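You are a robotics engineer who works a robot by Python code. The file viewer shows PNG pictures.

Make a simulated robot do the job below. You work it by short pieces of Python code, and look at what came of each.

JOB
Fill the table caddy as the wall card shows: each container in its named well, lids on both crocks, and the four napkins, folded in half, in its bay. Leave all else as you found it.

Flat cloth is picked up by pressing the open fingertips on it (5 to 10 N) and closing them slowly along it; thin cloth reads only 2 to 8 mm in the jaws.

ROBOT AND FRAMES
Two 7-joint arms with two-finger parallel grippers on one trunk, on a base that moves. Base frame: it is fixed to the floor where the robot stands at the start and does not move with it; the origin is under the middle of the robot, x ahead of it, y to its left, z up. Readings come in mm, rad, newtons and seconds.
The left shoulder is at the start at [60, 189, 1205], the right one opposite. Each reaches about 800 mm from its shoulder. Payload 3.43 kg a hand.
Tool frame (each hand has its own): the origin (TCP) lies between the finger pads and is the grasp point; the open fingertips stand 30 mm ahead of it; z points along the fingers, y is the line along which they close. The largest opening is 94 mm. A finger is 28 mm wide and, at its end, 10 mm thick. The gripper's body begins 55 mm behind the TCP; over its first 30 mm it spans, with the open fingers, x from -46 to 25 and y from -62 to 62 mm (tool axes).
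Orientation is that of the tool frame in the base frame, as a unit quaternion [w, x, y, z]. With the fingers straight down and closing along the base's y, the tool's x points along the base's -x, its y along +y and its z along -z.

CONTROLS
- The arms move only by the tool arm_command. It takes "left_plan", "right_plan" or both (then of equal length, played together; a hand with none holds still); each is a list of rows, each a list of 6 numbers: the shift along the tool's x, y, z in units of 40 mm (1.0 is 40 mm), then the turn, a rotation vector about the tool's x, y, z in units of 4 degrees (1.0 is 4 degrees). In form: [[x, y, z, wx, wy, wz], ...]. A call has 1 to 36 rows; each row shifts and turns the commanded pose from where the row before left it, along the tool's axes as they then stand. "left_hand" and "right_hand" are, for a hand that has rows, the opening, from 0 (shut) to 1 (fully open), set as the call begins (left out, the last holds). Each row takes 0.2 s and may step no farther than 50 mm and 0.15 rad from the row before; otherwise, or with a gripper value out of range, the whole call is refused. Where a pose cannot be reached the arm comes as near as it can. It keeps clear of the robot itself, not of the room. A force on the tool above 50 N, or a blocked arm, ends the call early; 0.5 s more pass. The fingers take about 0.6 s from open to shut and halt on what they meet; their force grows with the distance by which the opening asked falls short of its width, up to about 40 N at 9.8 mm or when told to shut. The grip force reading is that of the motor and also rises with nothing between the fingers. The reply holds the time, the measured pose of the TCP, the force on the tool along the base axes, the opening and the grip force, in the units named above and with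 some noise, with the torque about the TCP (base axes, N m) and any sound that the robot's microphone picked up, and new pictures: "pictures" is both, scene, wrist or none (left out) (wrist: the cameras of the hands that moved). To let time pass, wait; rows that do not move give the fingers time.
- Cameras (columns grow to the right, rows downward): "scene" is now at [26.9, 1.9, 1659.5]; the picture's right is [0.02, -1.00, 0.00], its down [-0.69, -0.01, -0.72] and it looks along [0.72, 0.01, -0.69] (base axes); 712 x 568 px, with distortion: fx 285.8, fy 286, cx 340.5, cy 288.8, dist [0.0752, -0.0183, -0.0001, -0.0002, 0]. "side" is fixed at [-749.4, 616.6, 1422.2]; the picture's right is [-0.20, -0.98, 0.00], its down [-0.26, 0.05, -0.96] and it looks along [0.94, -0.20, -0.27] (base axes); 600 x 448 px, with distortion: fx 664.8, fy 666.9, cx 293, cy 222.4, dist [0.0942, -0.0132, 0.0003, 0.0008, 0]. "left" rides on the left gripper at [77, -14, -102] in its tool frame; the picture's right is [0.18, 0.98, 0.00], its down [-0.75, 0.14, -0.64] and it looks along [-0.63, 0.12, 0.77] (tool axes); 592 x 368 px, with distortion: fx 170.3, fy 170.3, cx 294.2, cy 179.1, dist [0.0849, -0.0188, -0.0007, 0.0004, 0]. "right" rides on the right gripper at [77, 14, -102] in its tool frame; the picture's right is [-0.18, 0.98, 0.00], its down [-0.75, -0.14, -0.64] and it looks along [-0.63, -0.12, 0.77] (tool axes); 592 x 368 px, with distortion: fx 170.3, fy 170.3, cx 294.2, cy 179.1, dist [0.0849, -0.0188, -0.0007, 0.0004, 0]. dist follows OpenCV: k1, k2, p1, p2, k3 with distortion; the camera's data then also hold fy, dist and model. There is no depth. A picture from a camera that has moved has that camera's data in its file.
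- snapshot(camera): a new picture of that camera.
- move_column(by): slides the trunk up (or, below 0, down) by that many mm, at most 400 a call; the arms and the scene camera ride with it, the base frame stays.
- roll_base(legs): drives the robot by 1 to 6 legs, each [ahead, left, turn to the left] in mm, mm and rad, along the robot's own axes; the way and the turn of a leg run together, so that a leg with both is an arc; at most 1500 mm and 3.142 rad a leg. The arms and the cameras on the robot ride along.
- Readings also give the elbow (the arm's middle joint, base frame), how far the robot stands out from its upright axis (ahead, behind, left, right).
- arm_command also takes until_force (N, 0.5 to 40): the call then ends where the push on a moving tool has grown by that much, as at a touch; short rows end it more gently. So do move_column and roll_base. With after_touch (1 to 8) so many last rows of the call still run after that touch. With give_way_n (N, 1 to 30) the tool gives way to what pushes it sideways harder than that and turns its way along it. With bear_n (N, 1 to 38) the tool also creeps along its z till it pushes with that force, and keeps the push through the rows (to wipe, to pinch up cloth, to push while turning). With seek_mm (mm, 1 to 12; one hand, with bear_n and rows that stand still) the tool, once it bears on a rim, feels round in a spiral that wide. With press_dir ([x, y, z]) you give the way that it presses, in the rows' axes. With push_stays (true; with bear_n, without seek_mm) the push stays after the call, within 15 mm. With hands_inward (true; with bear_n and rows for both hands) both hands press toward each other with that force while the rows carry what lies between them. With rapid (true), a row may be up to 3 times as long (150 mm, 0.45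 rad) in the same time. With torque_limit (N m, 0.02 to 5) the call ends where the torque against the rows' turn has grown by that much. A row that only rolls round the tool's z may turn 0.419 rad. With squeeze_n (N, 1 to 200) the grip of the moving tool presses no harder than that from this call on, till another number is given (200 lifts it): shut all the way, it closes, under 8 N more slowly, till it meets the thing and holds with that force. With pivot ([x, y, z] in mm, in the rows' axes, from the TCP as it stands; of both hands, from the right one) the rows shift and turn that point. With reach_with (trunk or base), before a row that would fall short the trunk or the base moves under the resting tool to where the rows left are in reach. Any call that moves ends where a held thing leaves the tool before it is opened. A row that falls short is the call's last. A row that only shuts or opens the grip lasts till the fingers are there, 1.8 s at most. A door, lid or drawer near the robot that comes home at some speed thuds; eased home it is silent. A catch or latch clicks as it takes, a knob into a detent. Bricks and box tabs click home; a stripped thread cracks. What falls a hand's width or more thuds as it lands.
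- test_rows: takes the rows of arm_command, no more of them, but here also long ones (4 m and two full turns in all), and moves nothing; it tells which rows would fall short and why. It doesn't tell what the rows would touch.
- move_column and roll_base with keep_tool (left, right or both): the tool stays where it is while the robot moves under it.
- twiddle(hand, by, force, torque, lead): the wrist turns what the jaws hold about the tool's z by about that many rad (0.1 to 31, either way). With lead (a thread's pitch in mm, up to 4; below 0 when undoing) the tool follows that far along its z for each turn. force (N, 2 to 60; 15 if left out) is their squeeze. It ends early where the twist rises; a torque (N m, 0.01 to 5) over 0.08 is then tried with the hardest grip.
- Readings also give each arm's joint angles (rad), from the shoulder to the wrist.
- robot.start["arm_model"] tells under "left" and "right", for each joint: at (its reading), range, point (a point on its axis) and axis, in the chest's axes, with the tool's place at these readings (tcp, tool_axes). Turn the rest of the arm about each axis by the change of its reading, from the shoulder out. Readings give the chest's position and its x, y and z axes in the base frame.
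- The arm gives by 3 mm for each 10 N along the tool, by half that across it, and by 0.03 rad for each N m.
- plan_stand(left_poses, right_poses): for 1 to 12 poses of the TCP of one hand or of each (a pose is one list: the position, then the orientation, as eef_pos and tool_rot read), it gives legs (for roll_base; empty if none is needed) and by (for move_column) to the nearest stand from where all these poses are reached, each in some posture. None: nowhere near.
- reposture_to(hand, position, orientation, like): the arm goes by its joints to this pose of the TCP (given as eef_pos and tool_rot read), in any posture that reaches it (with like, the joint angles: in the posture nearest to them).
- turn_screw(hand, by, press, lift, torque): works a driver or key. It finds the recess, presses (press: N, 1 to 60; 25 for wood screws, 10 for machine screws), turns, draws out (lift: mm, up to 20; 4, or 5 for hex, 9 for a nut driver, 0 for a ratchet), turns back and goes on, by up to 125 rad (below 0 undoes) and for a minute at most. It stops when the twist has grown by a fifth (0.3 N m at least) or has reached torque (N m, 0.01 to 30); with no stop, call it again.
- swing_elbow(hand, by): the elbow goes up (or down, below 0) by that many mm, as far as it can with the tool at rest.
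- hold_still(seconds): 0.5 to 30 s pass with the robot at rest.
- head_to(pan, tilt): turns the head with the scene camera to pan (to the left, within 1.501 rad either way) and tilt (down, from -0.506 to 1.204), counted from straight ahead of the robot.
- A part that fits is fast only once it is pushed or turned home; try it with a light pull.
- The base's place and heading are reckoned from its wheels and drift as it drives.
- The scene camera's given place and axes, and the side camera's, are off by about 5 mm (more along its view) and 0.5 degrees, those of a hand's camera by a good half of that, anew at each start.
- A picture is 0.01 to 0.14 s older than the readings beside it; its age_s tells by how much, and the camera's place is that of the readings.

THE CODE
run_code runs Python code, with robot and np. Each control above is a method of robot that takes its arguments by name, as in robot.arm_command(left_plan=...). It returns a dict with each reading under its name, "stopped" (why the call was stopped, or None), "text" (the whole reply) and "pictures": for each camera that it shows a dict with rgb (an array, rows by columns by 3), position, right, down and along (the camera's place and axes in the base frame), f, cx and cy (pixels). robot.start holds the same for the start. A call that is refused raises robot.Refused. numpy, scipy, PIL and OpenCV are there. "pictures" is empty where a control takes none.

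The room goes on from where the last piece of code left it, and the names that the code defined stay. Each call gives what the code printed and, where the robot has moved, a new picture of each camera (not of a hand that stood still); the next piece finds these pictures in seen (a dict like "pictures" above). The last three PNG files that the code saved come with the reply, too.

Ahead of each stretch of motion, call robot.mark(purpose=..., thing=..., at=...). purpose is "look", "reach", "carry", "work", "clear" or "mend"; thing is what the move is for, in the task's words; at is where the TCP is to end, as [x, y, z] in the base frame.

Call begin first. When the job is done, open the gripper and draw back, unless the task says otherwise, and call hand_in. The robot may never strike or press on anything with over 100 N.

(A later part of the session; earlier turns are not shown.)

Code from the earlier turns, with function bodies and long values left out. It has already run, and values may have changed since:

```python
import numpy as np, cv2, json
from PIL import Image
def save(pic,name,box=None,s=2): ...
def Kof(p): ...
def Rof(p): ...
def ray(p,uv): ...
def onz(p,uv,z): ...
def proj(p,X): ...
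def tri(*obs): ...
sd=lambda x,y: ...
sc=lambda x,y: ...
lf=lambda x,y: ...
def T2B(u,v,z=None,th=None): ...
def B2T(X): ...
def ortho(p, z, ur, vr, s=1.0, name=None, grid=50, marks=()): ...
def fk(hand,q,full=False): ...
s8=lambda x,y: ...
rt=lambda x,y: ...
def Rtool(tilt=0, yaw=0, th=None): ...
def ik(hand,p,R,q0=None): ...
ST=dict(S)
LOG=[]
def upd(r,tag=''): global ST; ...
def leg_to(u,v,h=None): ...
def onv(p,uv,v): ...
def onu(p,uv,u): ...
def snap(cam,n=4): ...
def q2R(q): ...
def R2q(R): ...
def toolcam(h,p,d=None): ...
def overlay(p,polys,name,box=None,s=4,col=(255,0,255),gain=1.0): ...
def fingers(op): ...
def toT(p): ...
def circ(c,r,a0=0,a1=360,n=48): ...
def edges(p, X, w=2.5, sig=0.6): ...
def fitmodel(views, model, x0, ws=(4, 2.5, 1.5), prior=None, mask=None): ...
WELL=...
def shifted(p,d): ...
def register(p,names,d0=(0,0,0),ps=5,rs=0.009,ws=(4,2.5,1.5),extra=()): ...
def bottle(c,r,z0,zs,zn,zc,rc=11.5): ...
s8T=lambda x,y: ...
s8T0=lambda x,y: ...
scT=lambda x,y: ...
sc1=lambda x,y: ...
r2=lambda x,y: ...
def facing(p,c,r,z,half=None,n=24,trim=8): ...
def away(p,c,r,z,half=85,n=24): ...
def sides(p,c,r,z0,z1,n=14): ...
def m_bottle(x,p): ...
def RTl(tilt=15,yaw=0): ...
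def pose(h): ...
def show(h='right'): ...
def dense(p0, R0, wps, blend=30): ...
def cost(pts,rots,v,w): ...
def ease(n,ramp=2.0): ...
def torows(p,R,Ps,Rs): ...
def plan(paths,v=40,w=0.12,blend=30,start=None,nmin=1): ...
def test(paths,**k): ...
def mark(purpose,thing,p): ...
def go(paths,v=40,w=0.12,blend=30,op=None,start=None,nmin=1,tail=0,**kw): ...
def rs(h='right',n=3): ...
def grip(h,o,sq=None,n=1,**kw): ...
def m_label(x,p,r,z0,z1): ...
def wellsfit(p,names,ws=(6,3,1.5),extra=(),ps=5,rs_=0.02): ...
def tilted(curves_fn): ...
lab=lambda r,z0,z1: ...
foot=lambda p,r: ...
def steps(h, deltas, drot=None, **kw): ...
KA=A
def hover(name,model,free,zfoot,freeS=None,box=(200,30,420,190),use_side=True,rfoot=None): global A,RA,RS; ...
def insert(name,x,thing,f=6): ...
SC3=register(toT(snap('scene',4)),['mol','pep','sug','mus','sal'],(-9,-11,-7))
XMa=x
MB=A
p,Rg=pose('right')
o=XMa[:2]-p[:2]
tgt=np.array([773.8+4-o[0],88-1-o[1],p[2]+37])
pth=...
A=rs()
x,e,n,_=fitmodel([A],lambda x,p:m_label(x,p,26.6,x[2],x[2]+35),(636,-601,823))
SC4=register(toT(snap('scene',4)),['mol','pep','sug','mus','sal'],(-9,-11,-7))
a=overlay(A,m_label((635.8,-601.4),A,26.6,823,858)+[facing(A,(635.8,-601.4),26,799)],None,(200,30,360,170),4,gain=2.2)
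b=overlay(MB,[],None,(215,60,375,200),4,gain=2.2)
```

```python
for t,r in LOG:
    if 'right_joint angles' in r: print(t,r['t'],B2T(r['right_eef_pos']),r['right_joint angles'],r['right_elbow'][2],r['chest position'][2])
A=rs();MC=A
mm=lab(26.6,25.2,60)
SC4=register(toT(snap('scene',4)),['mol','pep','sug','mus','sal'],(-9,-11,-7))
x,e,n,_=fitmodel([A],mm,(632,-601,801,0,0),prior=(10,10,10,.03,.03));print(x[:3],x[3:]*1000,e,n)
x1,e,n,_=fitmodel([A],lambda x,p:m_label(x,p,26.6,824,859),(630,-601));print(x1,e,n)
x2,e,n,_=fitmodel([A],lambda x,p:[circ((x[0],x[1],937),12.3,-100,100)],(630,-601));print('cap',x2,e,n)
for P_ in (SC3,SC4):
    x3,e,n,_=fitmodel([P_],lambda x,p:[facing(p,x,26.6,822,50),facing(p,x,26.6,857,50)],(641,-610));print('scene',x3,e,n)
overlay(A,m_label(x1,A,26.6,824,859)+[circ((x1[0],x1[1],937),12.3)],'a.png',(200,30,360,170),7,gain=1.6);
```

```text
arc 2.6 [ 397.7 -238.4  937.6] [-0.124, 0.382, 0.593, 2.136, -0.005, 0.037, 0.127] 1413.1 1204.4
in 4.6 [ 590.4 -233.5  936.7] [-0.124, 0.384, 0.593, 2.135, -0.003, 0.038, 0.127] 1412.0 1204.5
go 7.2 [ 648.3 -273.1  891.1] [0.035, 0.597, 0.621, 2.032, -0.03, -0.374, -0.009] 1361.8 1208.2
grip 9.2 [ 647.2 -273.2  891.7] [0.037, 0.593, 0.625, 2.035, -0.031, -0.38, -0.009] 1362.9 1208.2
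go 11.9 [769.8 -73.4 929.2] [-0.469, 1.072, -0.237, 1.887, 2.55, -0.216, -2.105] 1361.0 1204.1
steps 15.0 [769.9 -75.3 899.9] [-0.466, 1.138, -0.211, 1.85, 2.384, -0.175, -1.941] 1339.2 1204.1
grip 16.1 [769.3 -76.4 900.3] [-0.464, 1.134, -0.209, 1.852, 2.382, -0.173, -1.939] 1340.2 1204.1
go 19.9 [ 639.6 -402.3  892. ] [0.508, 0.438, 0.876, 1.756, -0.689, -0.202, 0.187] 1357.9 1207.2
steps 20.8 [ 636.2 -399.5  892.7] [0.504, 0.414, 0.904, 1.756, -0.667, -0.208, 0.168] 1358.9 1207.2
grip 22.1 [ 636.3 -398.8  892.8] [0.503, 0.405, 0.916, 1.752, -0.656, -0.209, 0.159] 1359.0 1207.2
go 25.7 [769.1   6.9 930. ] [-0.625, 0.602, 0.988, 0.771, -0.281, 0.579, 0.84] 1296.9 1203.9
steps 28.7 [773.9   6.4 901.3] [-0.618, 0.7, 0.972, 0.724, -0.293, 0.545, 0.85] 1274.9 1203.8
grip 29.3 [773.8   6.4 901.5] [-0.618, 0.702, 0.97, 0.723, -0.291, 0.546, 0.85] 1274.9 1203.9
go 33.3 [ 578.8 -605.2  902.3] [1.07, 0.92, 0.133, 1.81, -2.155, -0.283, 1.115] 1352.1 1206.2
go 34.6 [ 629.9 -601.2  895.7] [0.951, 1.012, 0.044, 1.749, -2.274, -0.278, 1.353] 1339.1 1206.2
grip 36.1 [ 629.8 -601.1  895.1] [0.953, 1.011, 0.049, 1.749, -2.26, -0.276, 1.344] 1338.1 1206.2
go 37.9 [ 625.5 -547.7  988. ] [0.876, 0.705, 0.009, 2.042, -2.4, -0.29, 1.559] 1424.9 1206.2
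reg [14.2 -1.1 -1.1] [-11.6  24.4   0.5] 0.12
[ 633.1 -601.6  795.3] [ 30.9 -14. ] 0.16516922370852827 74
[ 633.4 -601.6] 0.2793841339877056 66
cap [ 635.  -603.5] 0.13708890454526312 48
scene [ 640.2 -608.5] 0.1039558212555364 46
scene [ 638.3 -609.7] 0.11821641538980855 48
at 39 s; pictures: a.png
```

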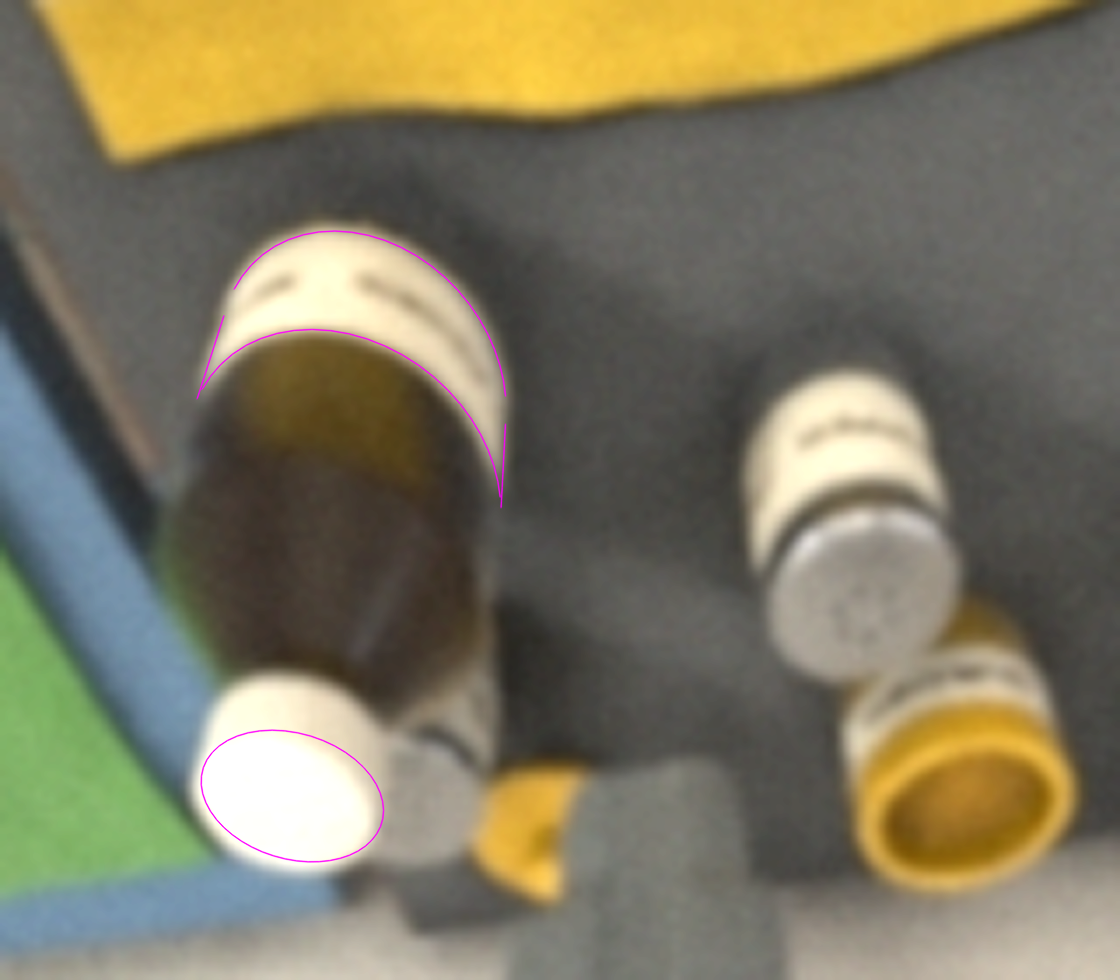

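```python
mark('mend','molasses bottle',(629,-602.3,888))
go({'right':[((627,-602.3,987),RTl(15),20),((629,-602.3,888),RTl(15))]},v=30,op={'right':76},squeeze_n=200)
grip('right',0,200)
A=rs();MB=A
x,e,n,_=fitmodel([A],lambda x,p:m_label(x,p,26.6,x[2],x[2]+35),(634,-602,824));print(x,e,n);XMa=x;pM=pose('right')[0]
mark('carry','molasses bottle',pose('right')[0]+[0,0,12])
steps('right',[(0,0,2),(0,0,3),(0,0,3),(0,0,3),(0,0,1)]+[(0,0,0)]*3)
print(ST['right_mean force'],ST['right_torque'])
A=rs()
x,e,n,_=fitmodel([A],mm,(634,-602,809,0,0),ws=(6,3,1.5),prior=(10,10,10,.03,.03));print(x[:3],x[3:]*1000,e,n)
Image.fromarray(np.hstack([overlay(MB,[],None,(215,60,375,220),4,gain=1.8),overlay(A,mm(x,A),None,(215,60,375,220),4,gain=1.8)])).save('a.png')
```

```text
["right joints allow a turn about the tool's z of: [1.745, -4.712]"]
right T [ 628.3 -602.6  887.9] tilt u/v [15.  -0.1] yaw 0.0 F [ 0.2 -0.1  0.1] op 76.5 gf 0.1 t 41.0
   err [-0.7 -0.3 -0.1] [-1.  0.  0.]
right T [ 628.8 -602.1  887.9] tilt u/v [14.9 -0. ] yaw 0.0 F [0.1 0.9 0.1] op 51.2 gf 40.2 t 42.4
[ 633.4 -602.3  823.3] 0.17732658972505438 72
stopped: None
right T [ 629.4 -602.6  899.9] tilt u/v [14.9 -0. ] yaw 0.0 F [ 0.5 -0.1 -3.1] op 51.2 gf 40.0 t 44.0
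   moved [ 0.6 -0.5 12. ]
[0.21, 0.08, -3.06] [-0.03, 0.05, 0.01]
[ 633.7 -602.4  808.6] [15.7 -9.7] 0.12619319407226093 74
at 44 s; pictures: scene, right, side, a.png
```

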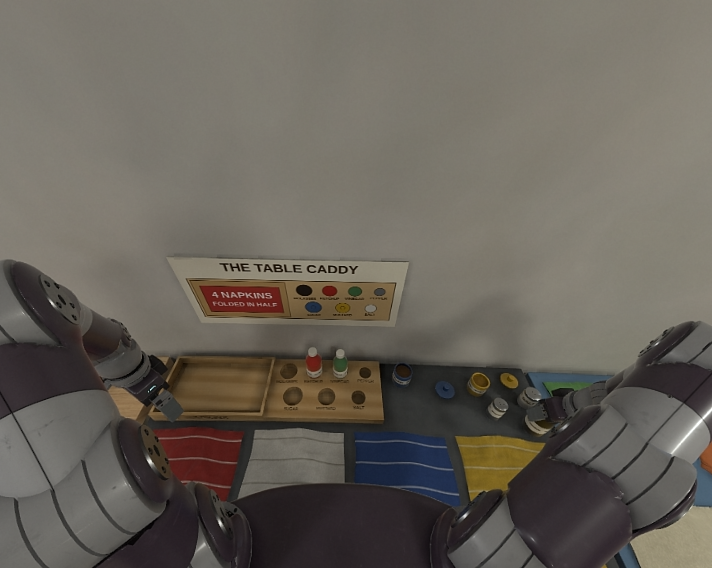

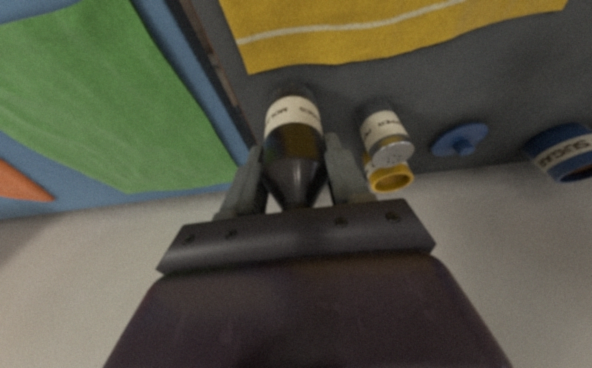

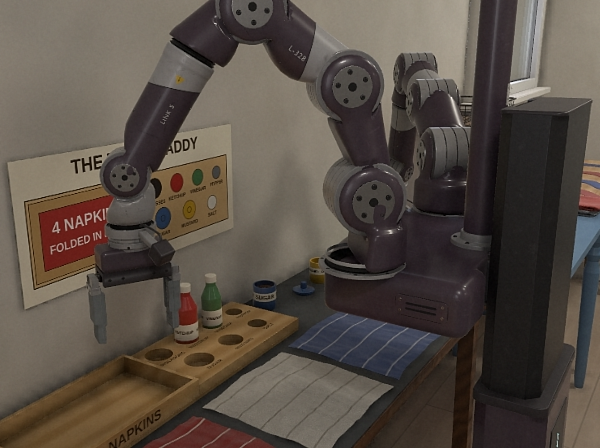

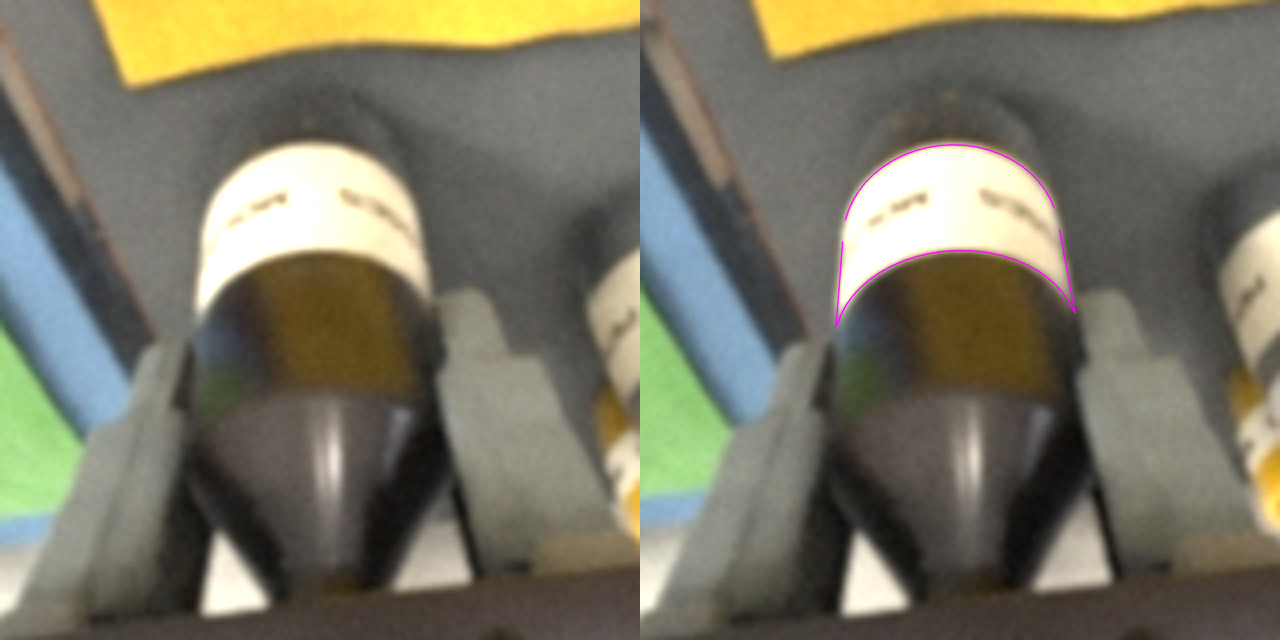

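```python
RAMP=[2.0]
def ease(n):
    t=(np.arange(n)+.5);v=np.minimum(1,np.minimum(t,n-t)/RAMP[0]+.1);return np.cumsum(v)/v.sum(),v.sum()
p,Rg=pose('right');o=XMa[:2]-pM[:2]
tgt=np.array([773.8+4-o[0],88-1-o[1],pM[2]+38])
pth={'right':[((598,-570,p[2]+12),Rg,25),((598,-470,p[2]+18),Rg,50),((630,-280,pM[2]+54),Rg,60),((680,tgt[1]-12,pM[2]+56),Rg,45),(tgt+[-45,0,15],Rg),(tgt+[0,0,10],Rg,8),(tgt,Rg)]}
RAMP[0]=4
rows=test(pth,v=30)
mark('carry','molasses bottle to its well',tgt-[0,0,28])
r=go(pth,v=30,tail=1);RAMP[0]=2.5
if not r['stopped']: x=hover('mol',lab(26.6,25.2,60),['sug','mus','pep'],836,['sug','mus','sal'],use_side=False)
```

```text
30 rows: every row is in reach
["right joints allow a turn about the tool's z of: [2.094, -3.84]"]
right T [772.5  88.3 926.2] tilt u/v [14.9 -0.1] yaw 0.2 F [ 0.4  0.3 -3.1] op 51.2 gf 40.0 t 50.9
   err [-0.7  1.1  0.3] [-3. -1.  4.]
reg [-6.5 -1.   1.1] [ 2.2 -4.5  5.8] 0.15
foot [771.5  88.2 837.3] lean [  0. -12.] 0.16 78
foot [771.5  88.2 837.3] lean [  0. -12.] 0.16 78
to go [  2.3  -0.1 -29.3]
at 51 s; pictures: scene, right, side, a.png
```

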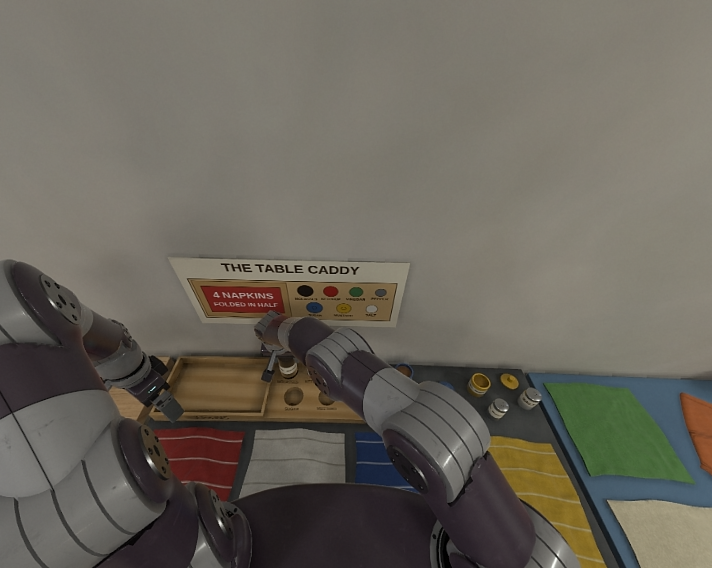

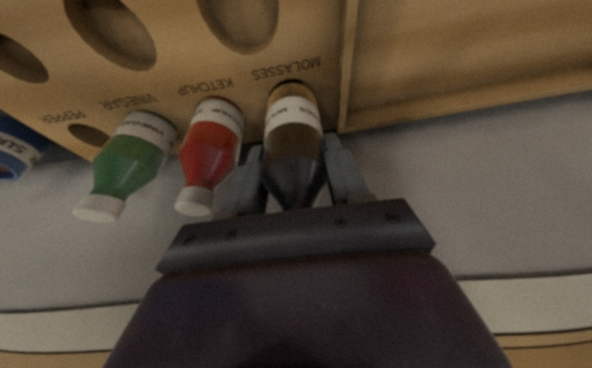

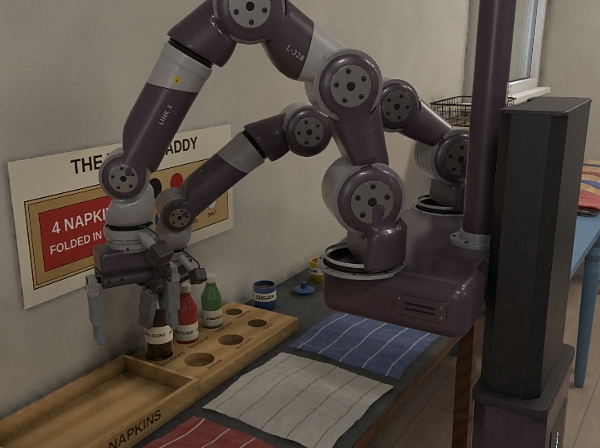

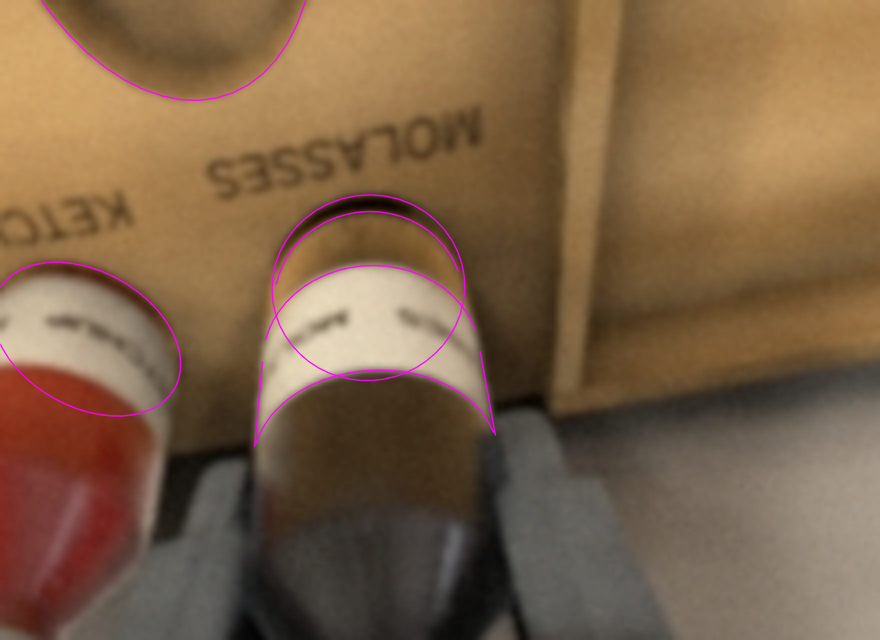

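```python
insert('mol',x,'molasses bottle')
SC5=register(toT(snap('scene',4)),['sug','mus'],(-9,-11,-7))
# shakers: label band and cap, from the hand pictures taken near them
def m_shaker(x,p):
    u,v,r,z0,z1,zc,rc=x
    return [facing(p,x,r,z0,trim=20),facing(p,x,r,z1,trim=20)]+sides(p,x,r,z0+2,z1-2,8)+[away(p,x,rc,zc,60,12)]
XP,e,n,_=fitmodel([KA,MB,MC],m_shaker,(670,-517,18.6,825,850,863,17));print('pepper',XP,e,n)
ims=[]
for P_ in (KA,MB,MC):
    c=proj(P_,[[XP[0],XP[1],840]])[0].astype(int);ims.append(overlay(P_,m_shaker(XP,P_)+[facing(P_,XP,18,799)],None,(c[0]-40,c[1]-50,c[0]+40,c[1]+50),6,gain=1.5))
Image.fromarray(np.hstack(ims)).save('a.png')
```

```text
stopped: stopped in row 13 (right hand): the force on the tool changed by as much as was asked; the commanded pose now lies on the row's line, as far along as the tool got
["stopped in row 13 (right hand): the force on the tool changed by as much as was asked; the commanded pose now lies on the row's line, as far along as the tool got"]
right T [775.   88.1 897.5] tilt u/v [14.9 -0.1] yaw 0.2 F [ 0.4  0.1 -2.4] op 51.2 gf 39.8 t 54.0
   moved [  2.5  -0.2 -28.7]
foot now [774.1  87.9 808.6]
reg [-0.1 -0.9 -8.3] [-12.8   6.5   2.4] 0.11
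pepper [ 667.8 -513.    18.6  822.9  857.9  868.7   16.8] 0.24367856531400073 216
at 54 s; pictures: scene, right, side, a.png
```

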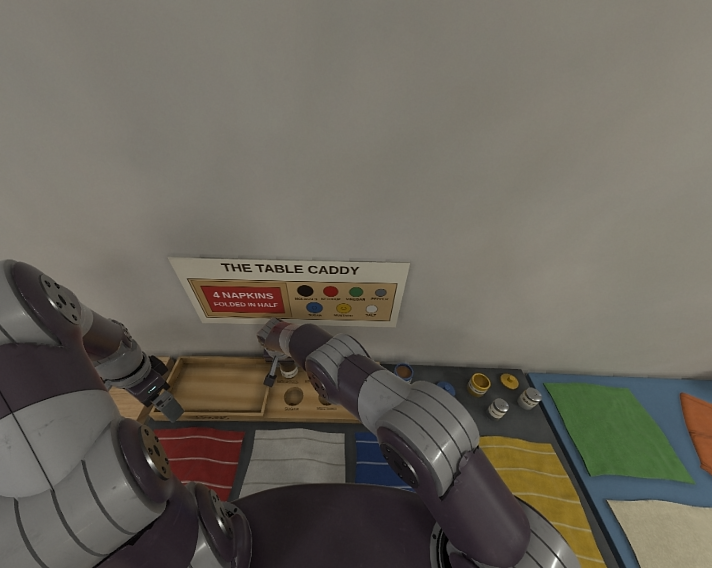

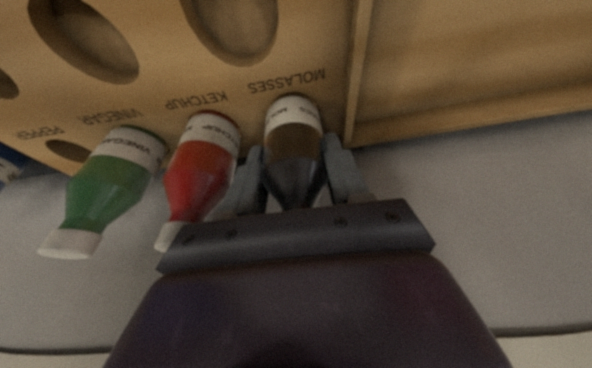

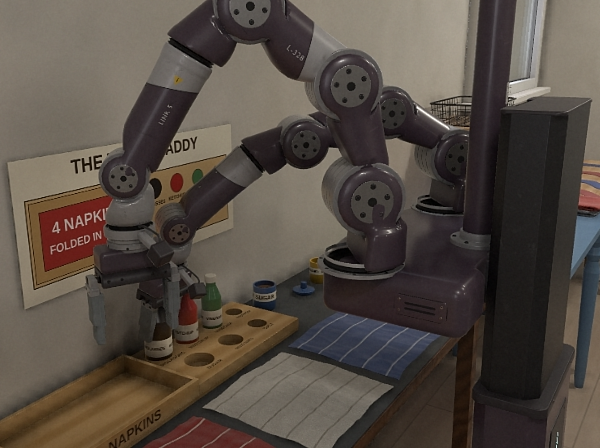

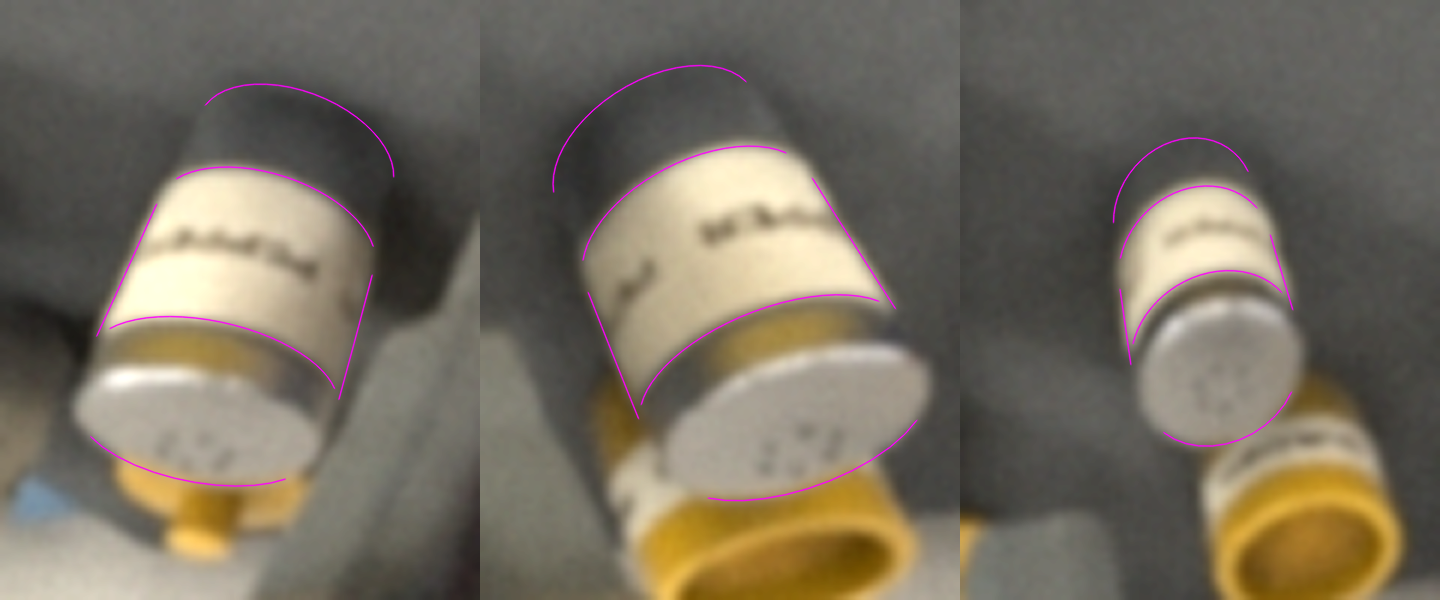

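```python
mark('clear','molasses bottle',(690,88,912))
grip('right',65)
mark('reach','pepper shaker',(663,-513,874))
p,R=pose('right')
go({'right':[(p+[-88,0,14],RTl(15),25),((625,-420,915),None,70),((628,-513,903),RTl(15))]},v=46)
A=rs();PA=A
x,e,n,_=fitmodel([A],lambda x,p:m_label(x,p,18.6,x[2],x[2]+35),(668,-513,824));print(x,e,n)
overlay(A,m_label(x,A,18.6,x[2],x[2]+35),'a.png',(130,60,460,230),4,gain=1.5);
```

```text
right T [774.3  88.3 897.1] tilt u/v [14.9 -0.2] yaw 0.2 F [ 0.4 -0.2 -0.1] op 65.3 gf 0.1 t 54.6
["right joints allow a turn about the tool's z of: [2.618, -4.887]"]
right T [ 625.2 -513.6  900.5] tilt u/v [15.3  0.4] yaw -0.3 F [ 0.1 -0.1  0. ] op 65.3 gf 0.1 t 58.5
   err [-2.8 -0.6 -2.5] [ 8. -6. -5.]
[ 668.2 -512.8  822.8] 0.0947003121290948 74
at 58 s; pictures: scene, right, side, a.png
```

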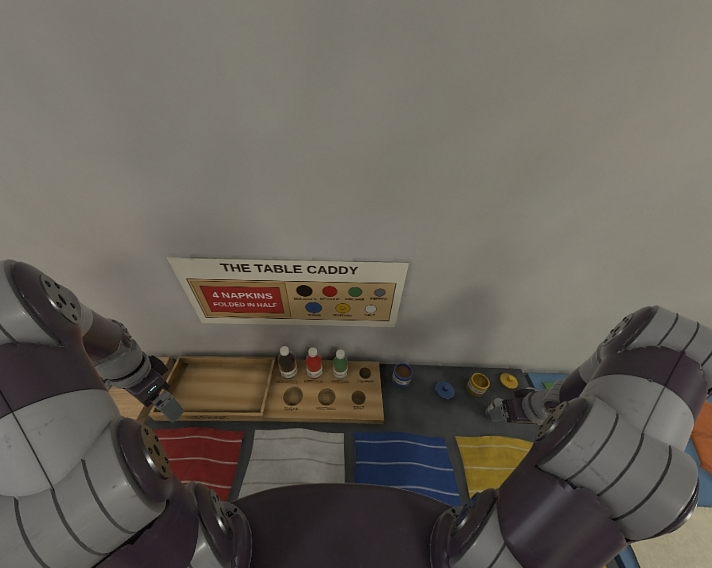

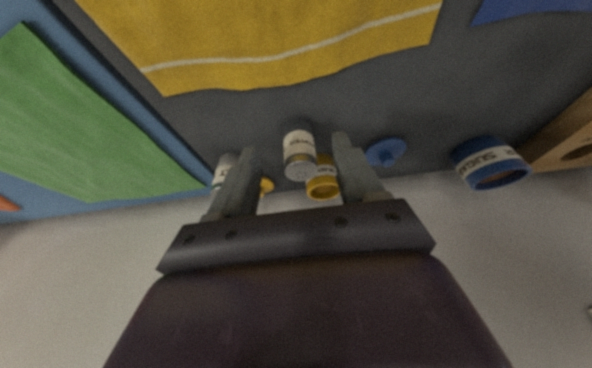

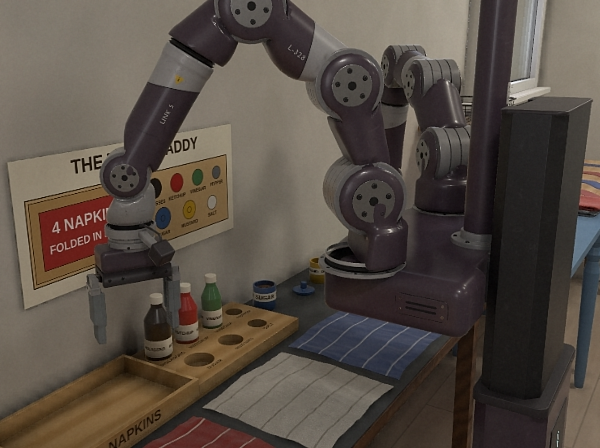

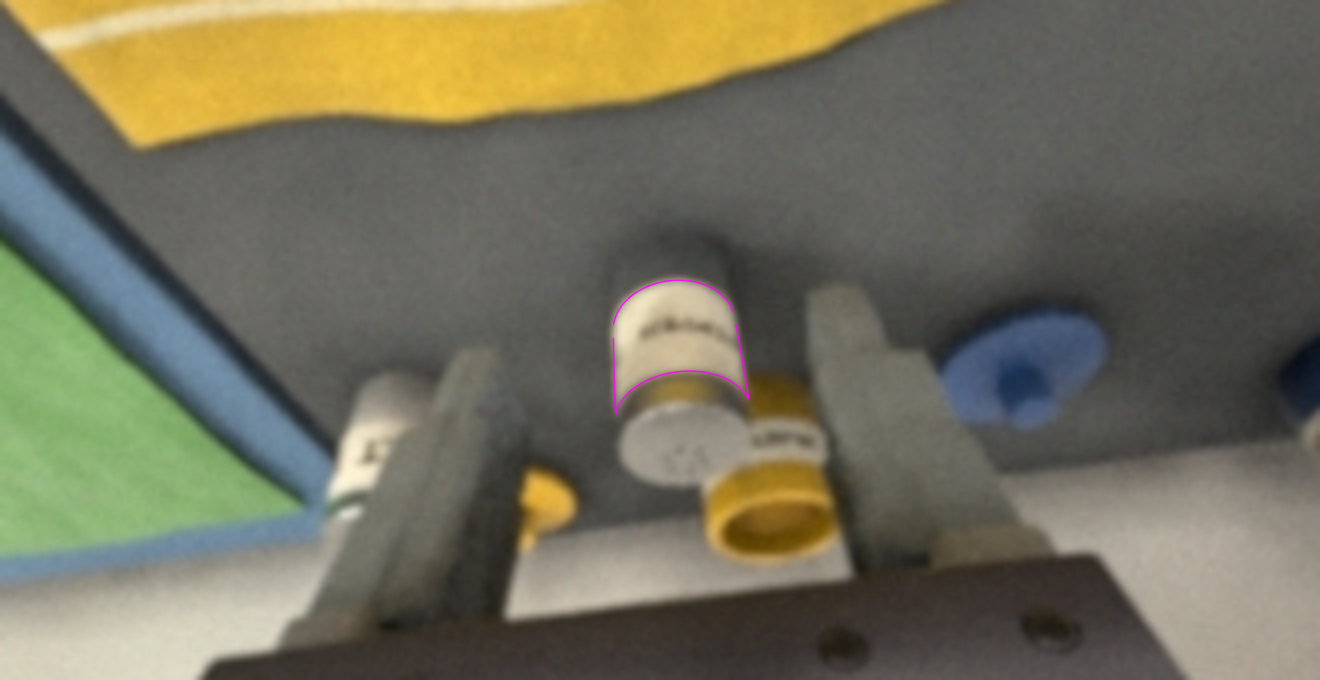

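```python
def pick(thing,c,zT,model,x0,op,du=4.5,sq=35,via=None):
    global A
    g=np.array([c[0]-du,c[1],zT]);mark('reach',thing,g)
    go({'right':([(via,RTl(15))] if via is not None else [])+[(g,RTl(15))]},v=25,op={'right':op})
    grip('right',0,sq)
    A=rs();x,e,n,_=fitmodel([A],model,x0);print('in hand',x,round(e,2),n);return x
def carry(name,thing,xc,via,arm=(2,-1),zh=37,**kw):
    p,Rg=pose('right');o=xc[:2]-p[:2];w=WELL[name]
    tgt=np.array([w[0]+arm[0]-o[0],w[1]+arm[1]-o[1],p[2]+zh])
    mark('carry',thing+' to its well',tgt-[0,0,zh-9])
    r=go({'right':[(np.array(q[0],float),Rg)+tuple(q[1:]) for q in via(p,tgt)]+[(tgt+[0,0,12],Rg,8),(tgt,Rg)]},tail=1,**kw);return r
x=pick('pepper shaker',(668.2,-512.8),874,lambda x,p:m_label(x,p,18.6,x[2],x[2]+35),(668,-513,823),56);PB=A
assert 33<ST['right_opening']<38
r=carry('pep','pepper shaker',x,lambda p,t:[(p+[0,0,56],28),((675,-230,p[2]+58),50),(t+[-45,-5,18],25)],v=36)
if not r['stopped']: x=hover('pep',lab(18.6,25.2,60),['sal','mus'],836,['sug','mus','sal'],use_side=False)
```

```text
["right joints allow a turn about the tool's z of: [2.443, -5.061]"]
right T [ 664.4 -512.4  873.6] tilt u/v [15.   0.1] yaw 0.3 F [0.2 0.1 0. ] op 56.3 gf 0.0 t 60.2
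   err [ 0.7  0.4 -0.4] [ 0. -1.  5.]
right T [ 664.  -511.3  873.8] tilt u/v [14.7 -0.3] yaw 0.3 F [ 0.7 -0.7  0.2] op 34.6 gf 31.3 t 61.4
in hand [ 668.9 -512.3  821.9] 0.14 67
["right joints allow a turn about the tool's z of: [2.443, -4.189]"]
right T [ 772.2 -155.2  912.6] tilt u/v [14.5 -0.2] yaw -0.1 F [ 0.2 -0.1 -0.8] op 34.6 gf 31.3 t 65.6
   err [ 2.  -1.4  1.8] [ 2.  4. -7.]
reg [-3.6 -0.1  1.5] [-5.2 -8.3  1.8] 0.13
foot [ 774.7 -156.7  836.6] lean [6. 7.] 0.13 72
foot [ 774.7 -156.7  836.6] lean [6. 7.] 0.13 72
to go [ -1.7   2.9 -28.6]
at 66 s; pictures: scene, right, side, a.png
```

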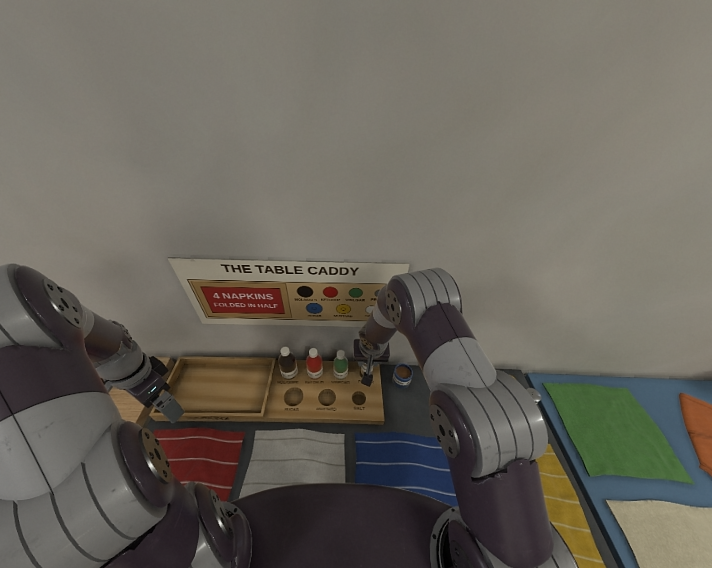

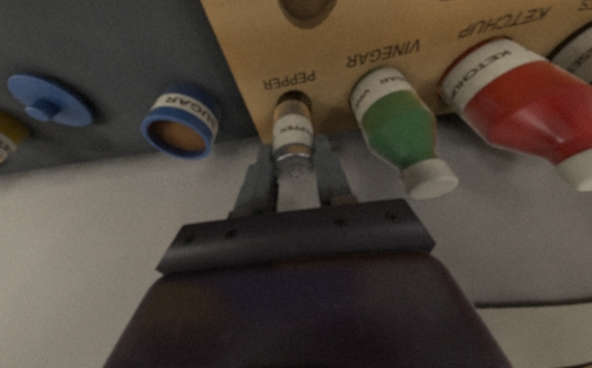

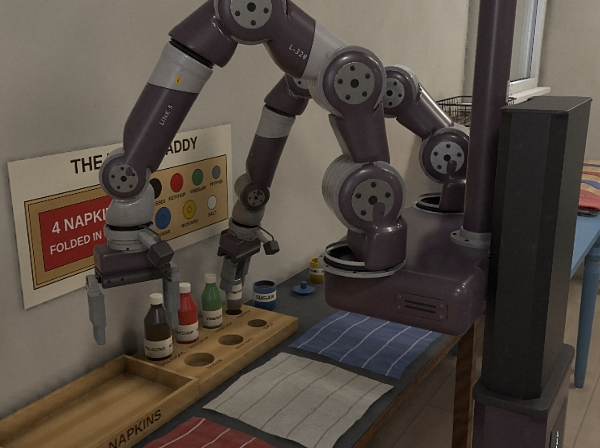

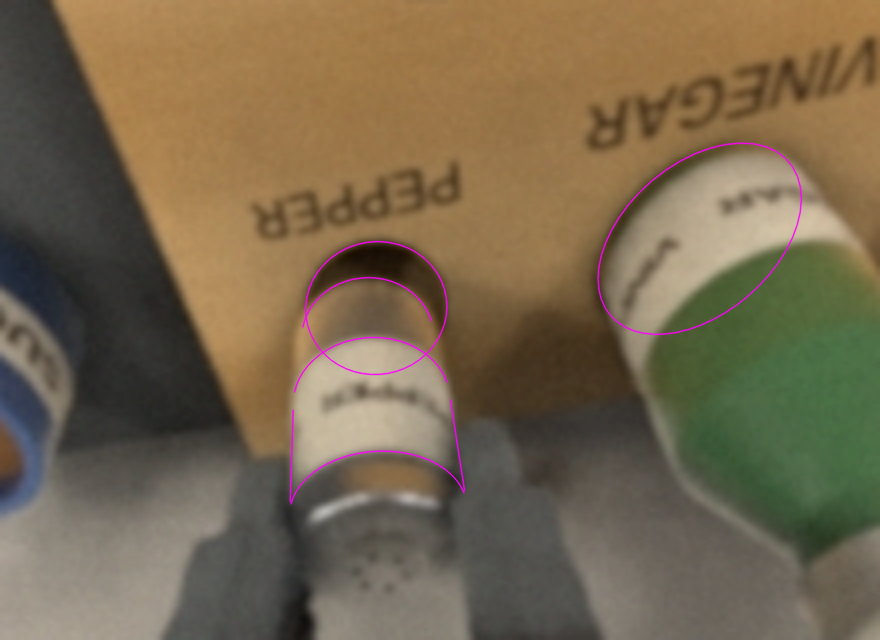

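```python
x=hover('pep',lab(18.6,25.2,60),['sal','mus'],836,['sug','mus','sal'],use_side=True)
assert abs(x[0]-774.7)<1.2 and abs(x[1]+156.7)<1.2
insert('pep',x,'pepper shaker',5);
```

```text
reg [-4.5  0.2  0.4] [ -6.3 -15.7   1.7] 0.11
reg [ 0.1 -9.6 -1.1] [ 3.8 -1.7 -2.8] 0.12
foot [ 775.  -156.7  836.2] lean [-1.  9.] 0.14 72
foot [ 774.5 -156.5  837.8] lean [-13.   9.] 0.18 126
to go [ -1.5   2.7 -29.8]
stopped: stopped in row 13 (right hand): the force on the tool changed by as much as was asked; the commanded pose now lies on the row's line, as far along as the tool got
["stopped in row 13 (right hand): the force on the tool changed by as much as was asked; the commanded pose now lies on the row's line, as far along as the tool got"]
right T [ 770.5 -152.9  883.4] tilt u/v [14.5 -0.2] yaw -0.1 F [ 0.9  0.5 -1.1] op 34.6 gf 31.3 t 68.7
   moved [ -1.6   2.3 -29.2]
foot now [ 772.8 -154.2  808.6]
at 69 s; pictures: scene, right, side, a.png
```

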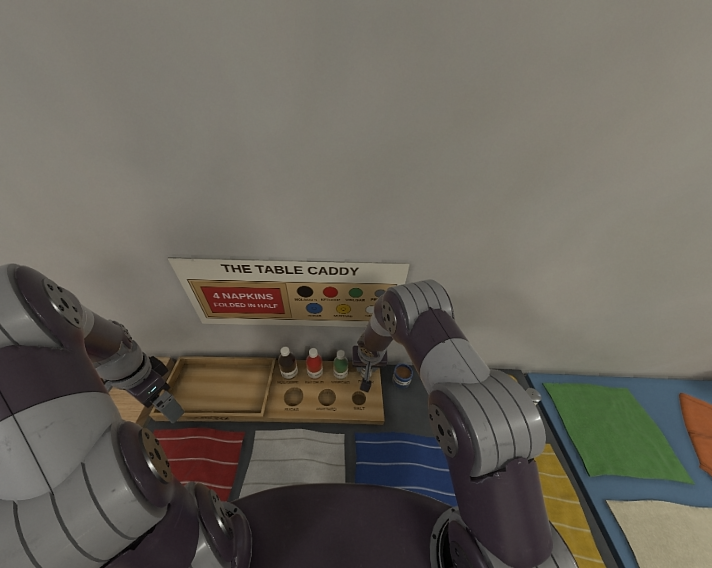

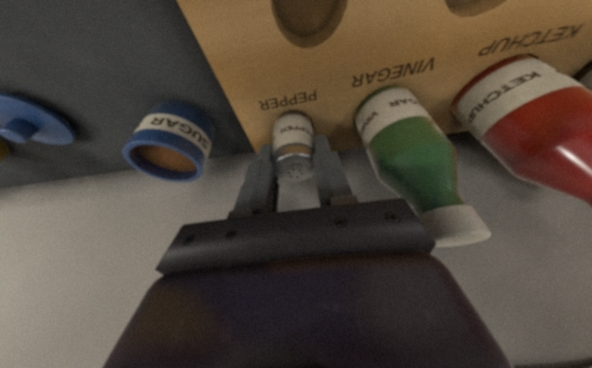

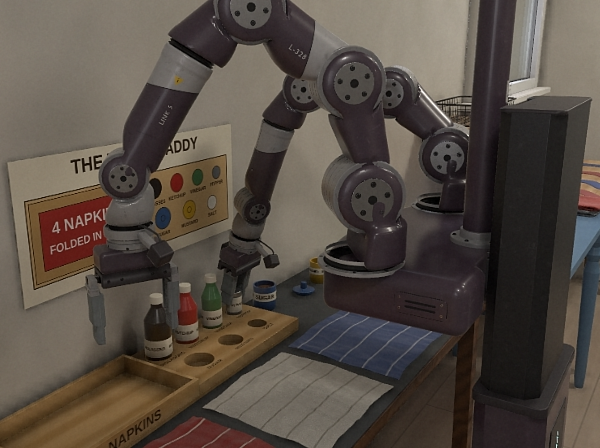

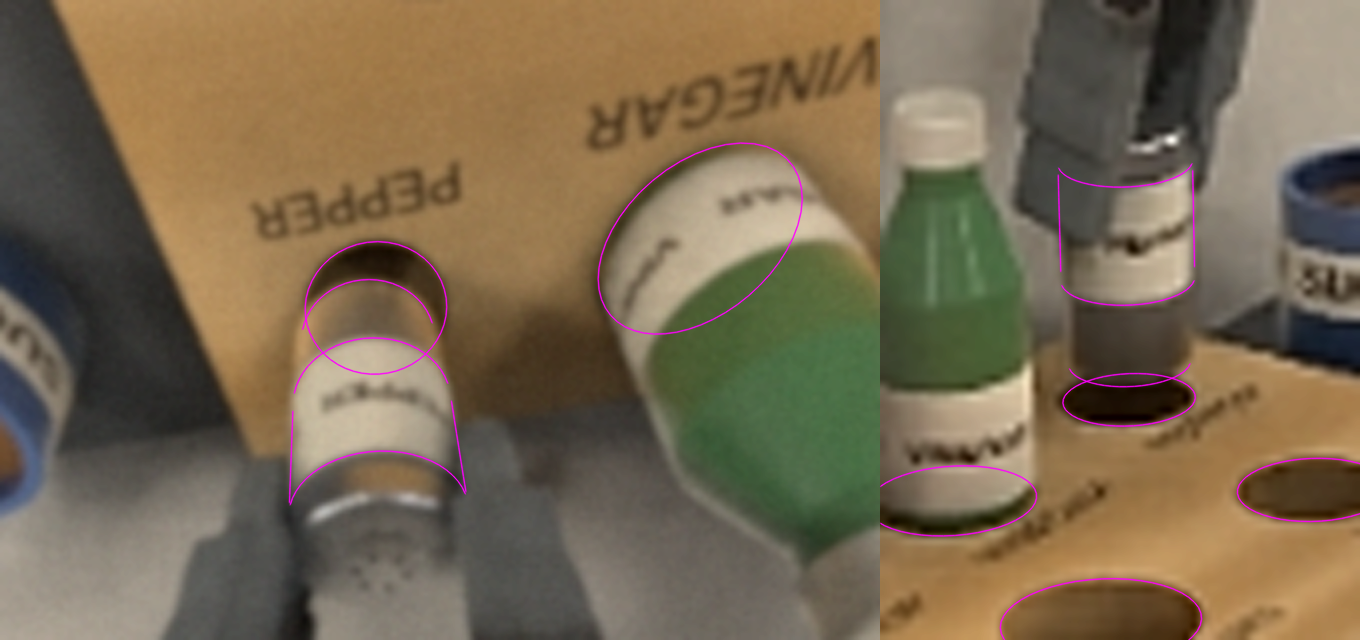

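```python
A0=A;A=rs();A1=A
def m_crock(x,p):
    u,v,r,z0,z1,zt,ro,ri=x
    return [facing(p,x,r,z0,trim=20),facing(p,x,r,z1,trim=20)]+sides(p,x,r,z0+2,z1-2,6)+[away(p,x,ro,zt,70,16),circ((u,v,zt),ri,n=36)]
XS,e,n,_=fitmodel([A0,A1,KA,PA],m_crock,(763,-265,28.6,824,842,860,28,23));print('sugar',XS,e,n)
ims=[]
for P_ in (A1,KA,PA):
    c=proj(P_,[[XS[0],XS[1],840]])[0].astype(int);ims.append(overlay(P_,m_crock(XS,P_)+[facing(P_,XS,28,799)],None,(c[0]-55,c[1]-50,c[0]+55,c[1]+50),4,gain=1.6))
XU,e,n,_=fitmodel([MB,MC,PA],m_crock,(738,-485,25.6,824,840,857,25,20));print('mustard',XU,e,n)
im2=[]
for P_ in (MB,MC,PB):
    c=proj(P_,[[XU[0],XU[1],840]])[0].astype(int);im2.append(overlay(P_,m_crock(XU,P_),None,(c[0]-55,c[1]-50,c[0]+55,c[1]+50),4,gain=1.6))
Image.fromarray(np.vstack([np.hstack(ims),np.hstack(im2)])).save('a.png')
```

```text
sugar [ 767.1 -266.4   28.1  823.8  844.8  857.8   23.2   23.2] 0.2947149094741199 377
mustard [ 741.8 -489.4   25.4  823.   842.8  854.6   19.6   19.8] 0.22984256029877026 271
at 69 s; pictures: a.png
```

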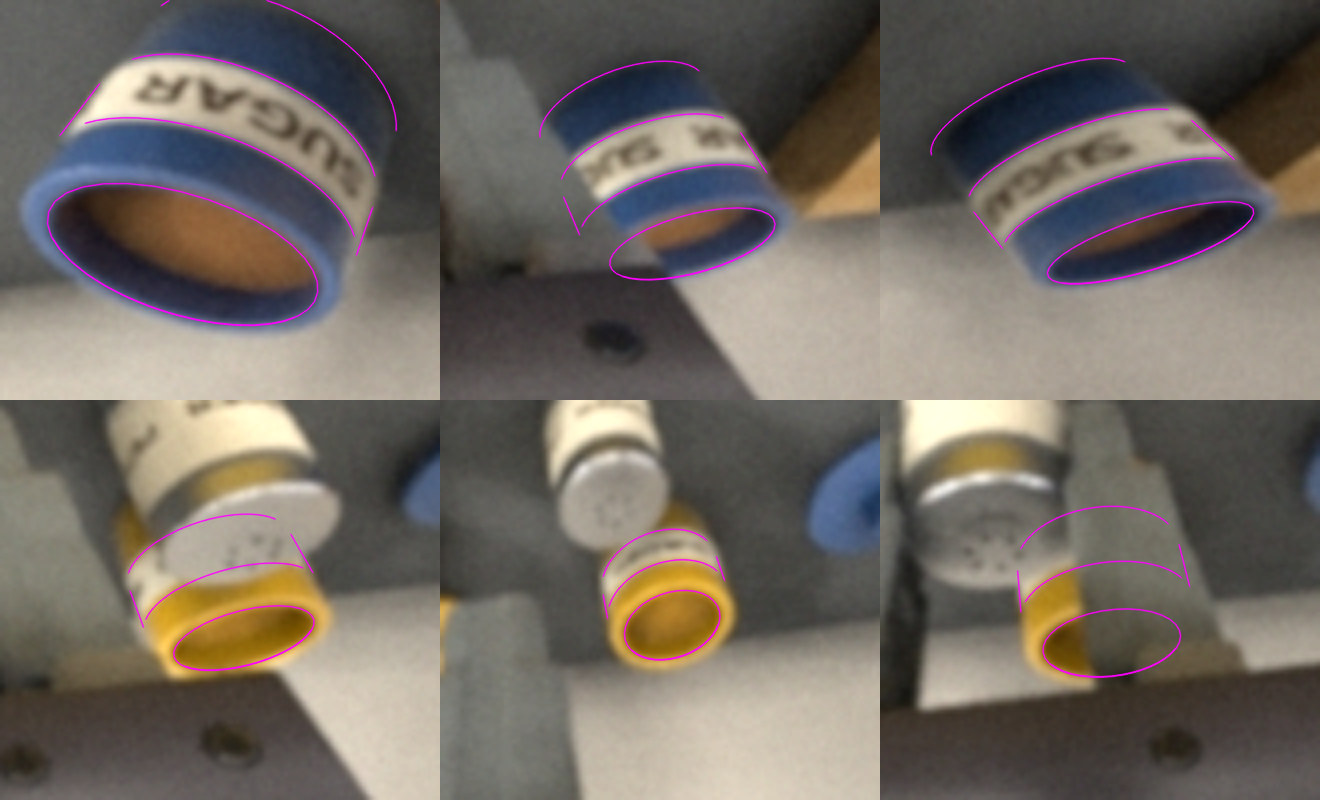

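```python
mark('clear','pepper shaker',(765,-153,925))
grip('right',71)
p,R=pose('right')
mark('reach','sugar crock',(762.5,-266.4,861))
go({'right':[(p+[-8,0,46],RTl(15),18),((758,-266.4,925),RTl(15),20),((758,-266.4,898),RTl(15))]},v=32)
def mc(r,ri,h,l0=24.8,l1=45.8): return tilted(lambda q,x:[facing(q,(0,0),r,l0,trim=20),facing(q,(0,0),r,l1,trim=20)]+sides(q,(0,0),r,l0+2,l1-2,6)+[circ((0,0,h),ri,n=36)])
msug=mc(28.3,23.2,58.8)
A=rs();x,e,n,_=fitmodel([A],msug,(767,-266.4,799,0,0),prior=(10,10,3,.01,.01));print(x[:3],x[3:]*1000,e,n)
overlay(A,msug(x,A),'a.png',(180,40,420,220),5,gain=1.5);
```

```text
right T [ 769.6 -152.   883.7] tilt u/v [14.5 -0.2] yaw -0.1 F [0.4 0.1 0.2] op 70.7 gf 0.1 t 69.2
["right joints allow a turn about the tool's z of: [5.76, -5.76]"]
right T [ 758.6 -267.3  897.8] tilt u/v [15.  -0.1] yaw 0.0 F [ 0.4 -0.  -0.1] op 70.7 gf 0.0 t 71.4
   err [ 0.6 -0.9 -0.2] [-1.  0.  0.]
[ 766.3 -267.2  802.2] [-17.4   3.3] 0.2816800475241239 94
at 71 s; pictures: scene, right, side, a.png
```

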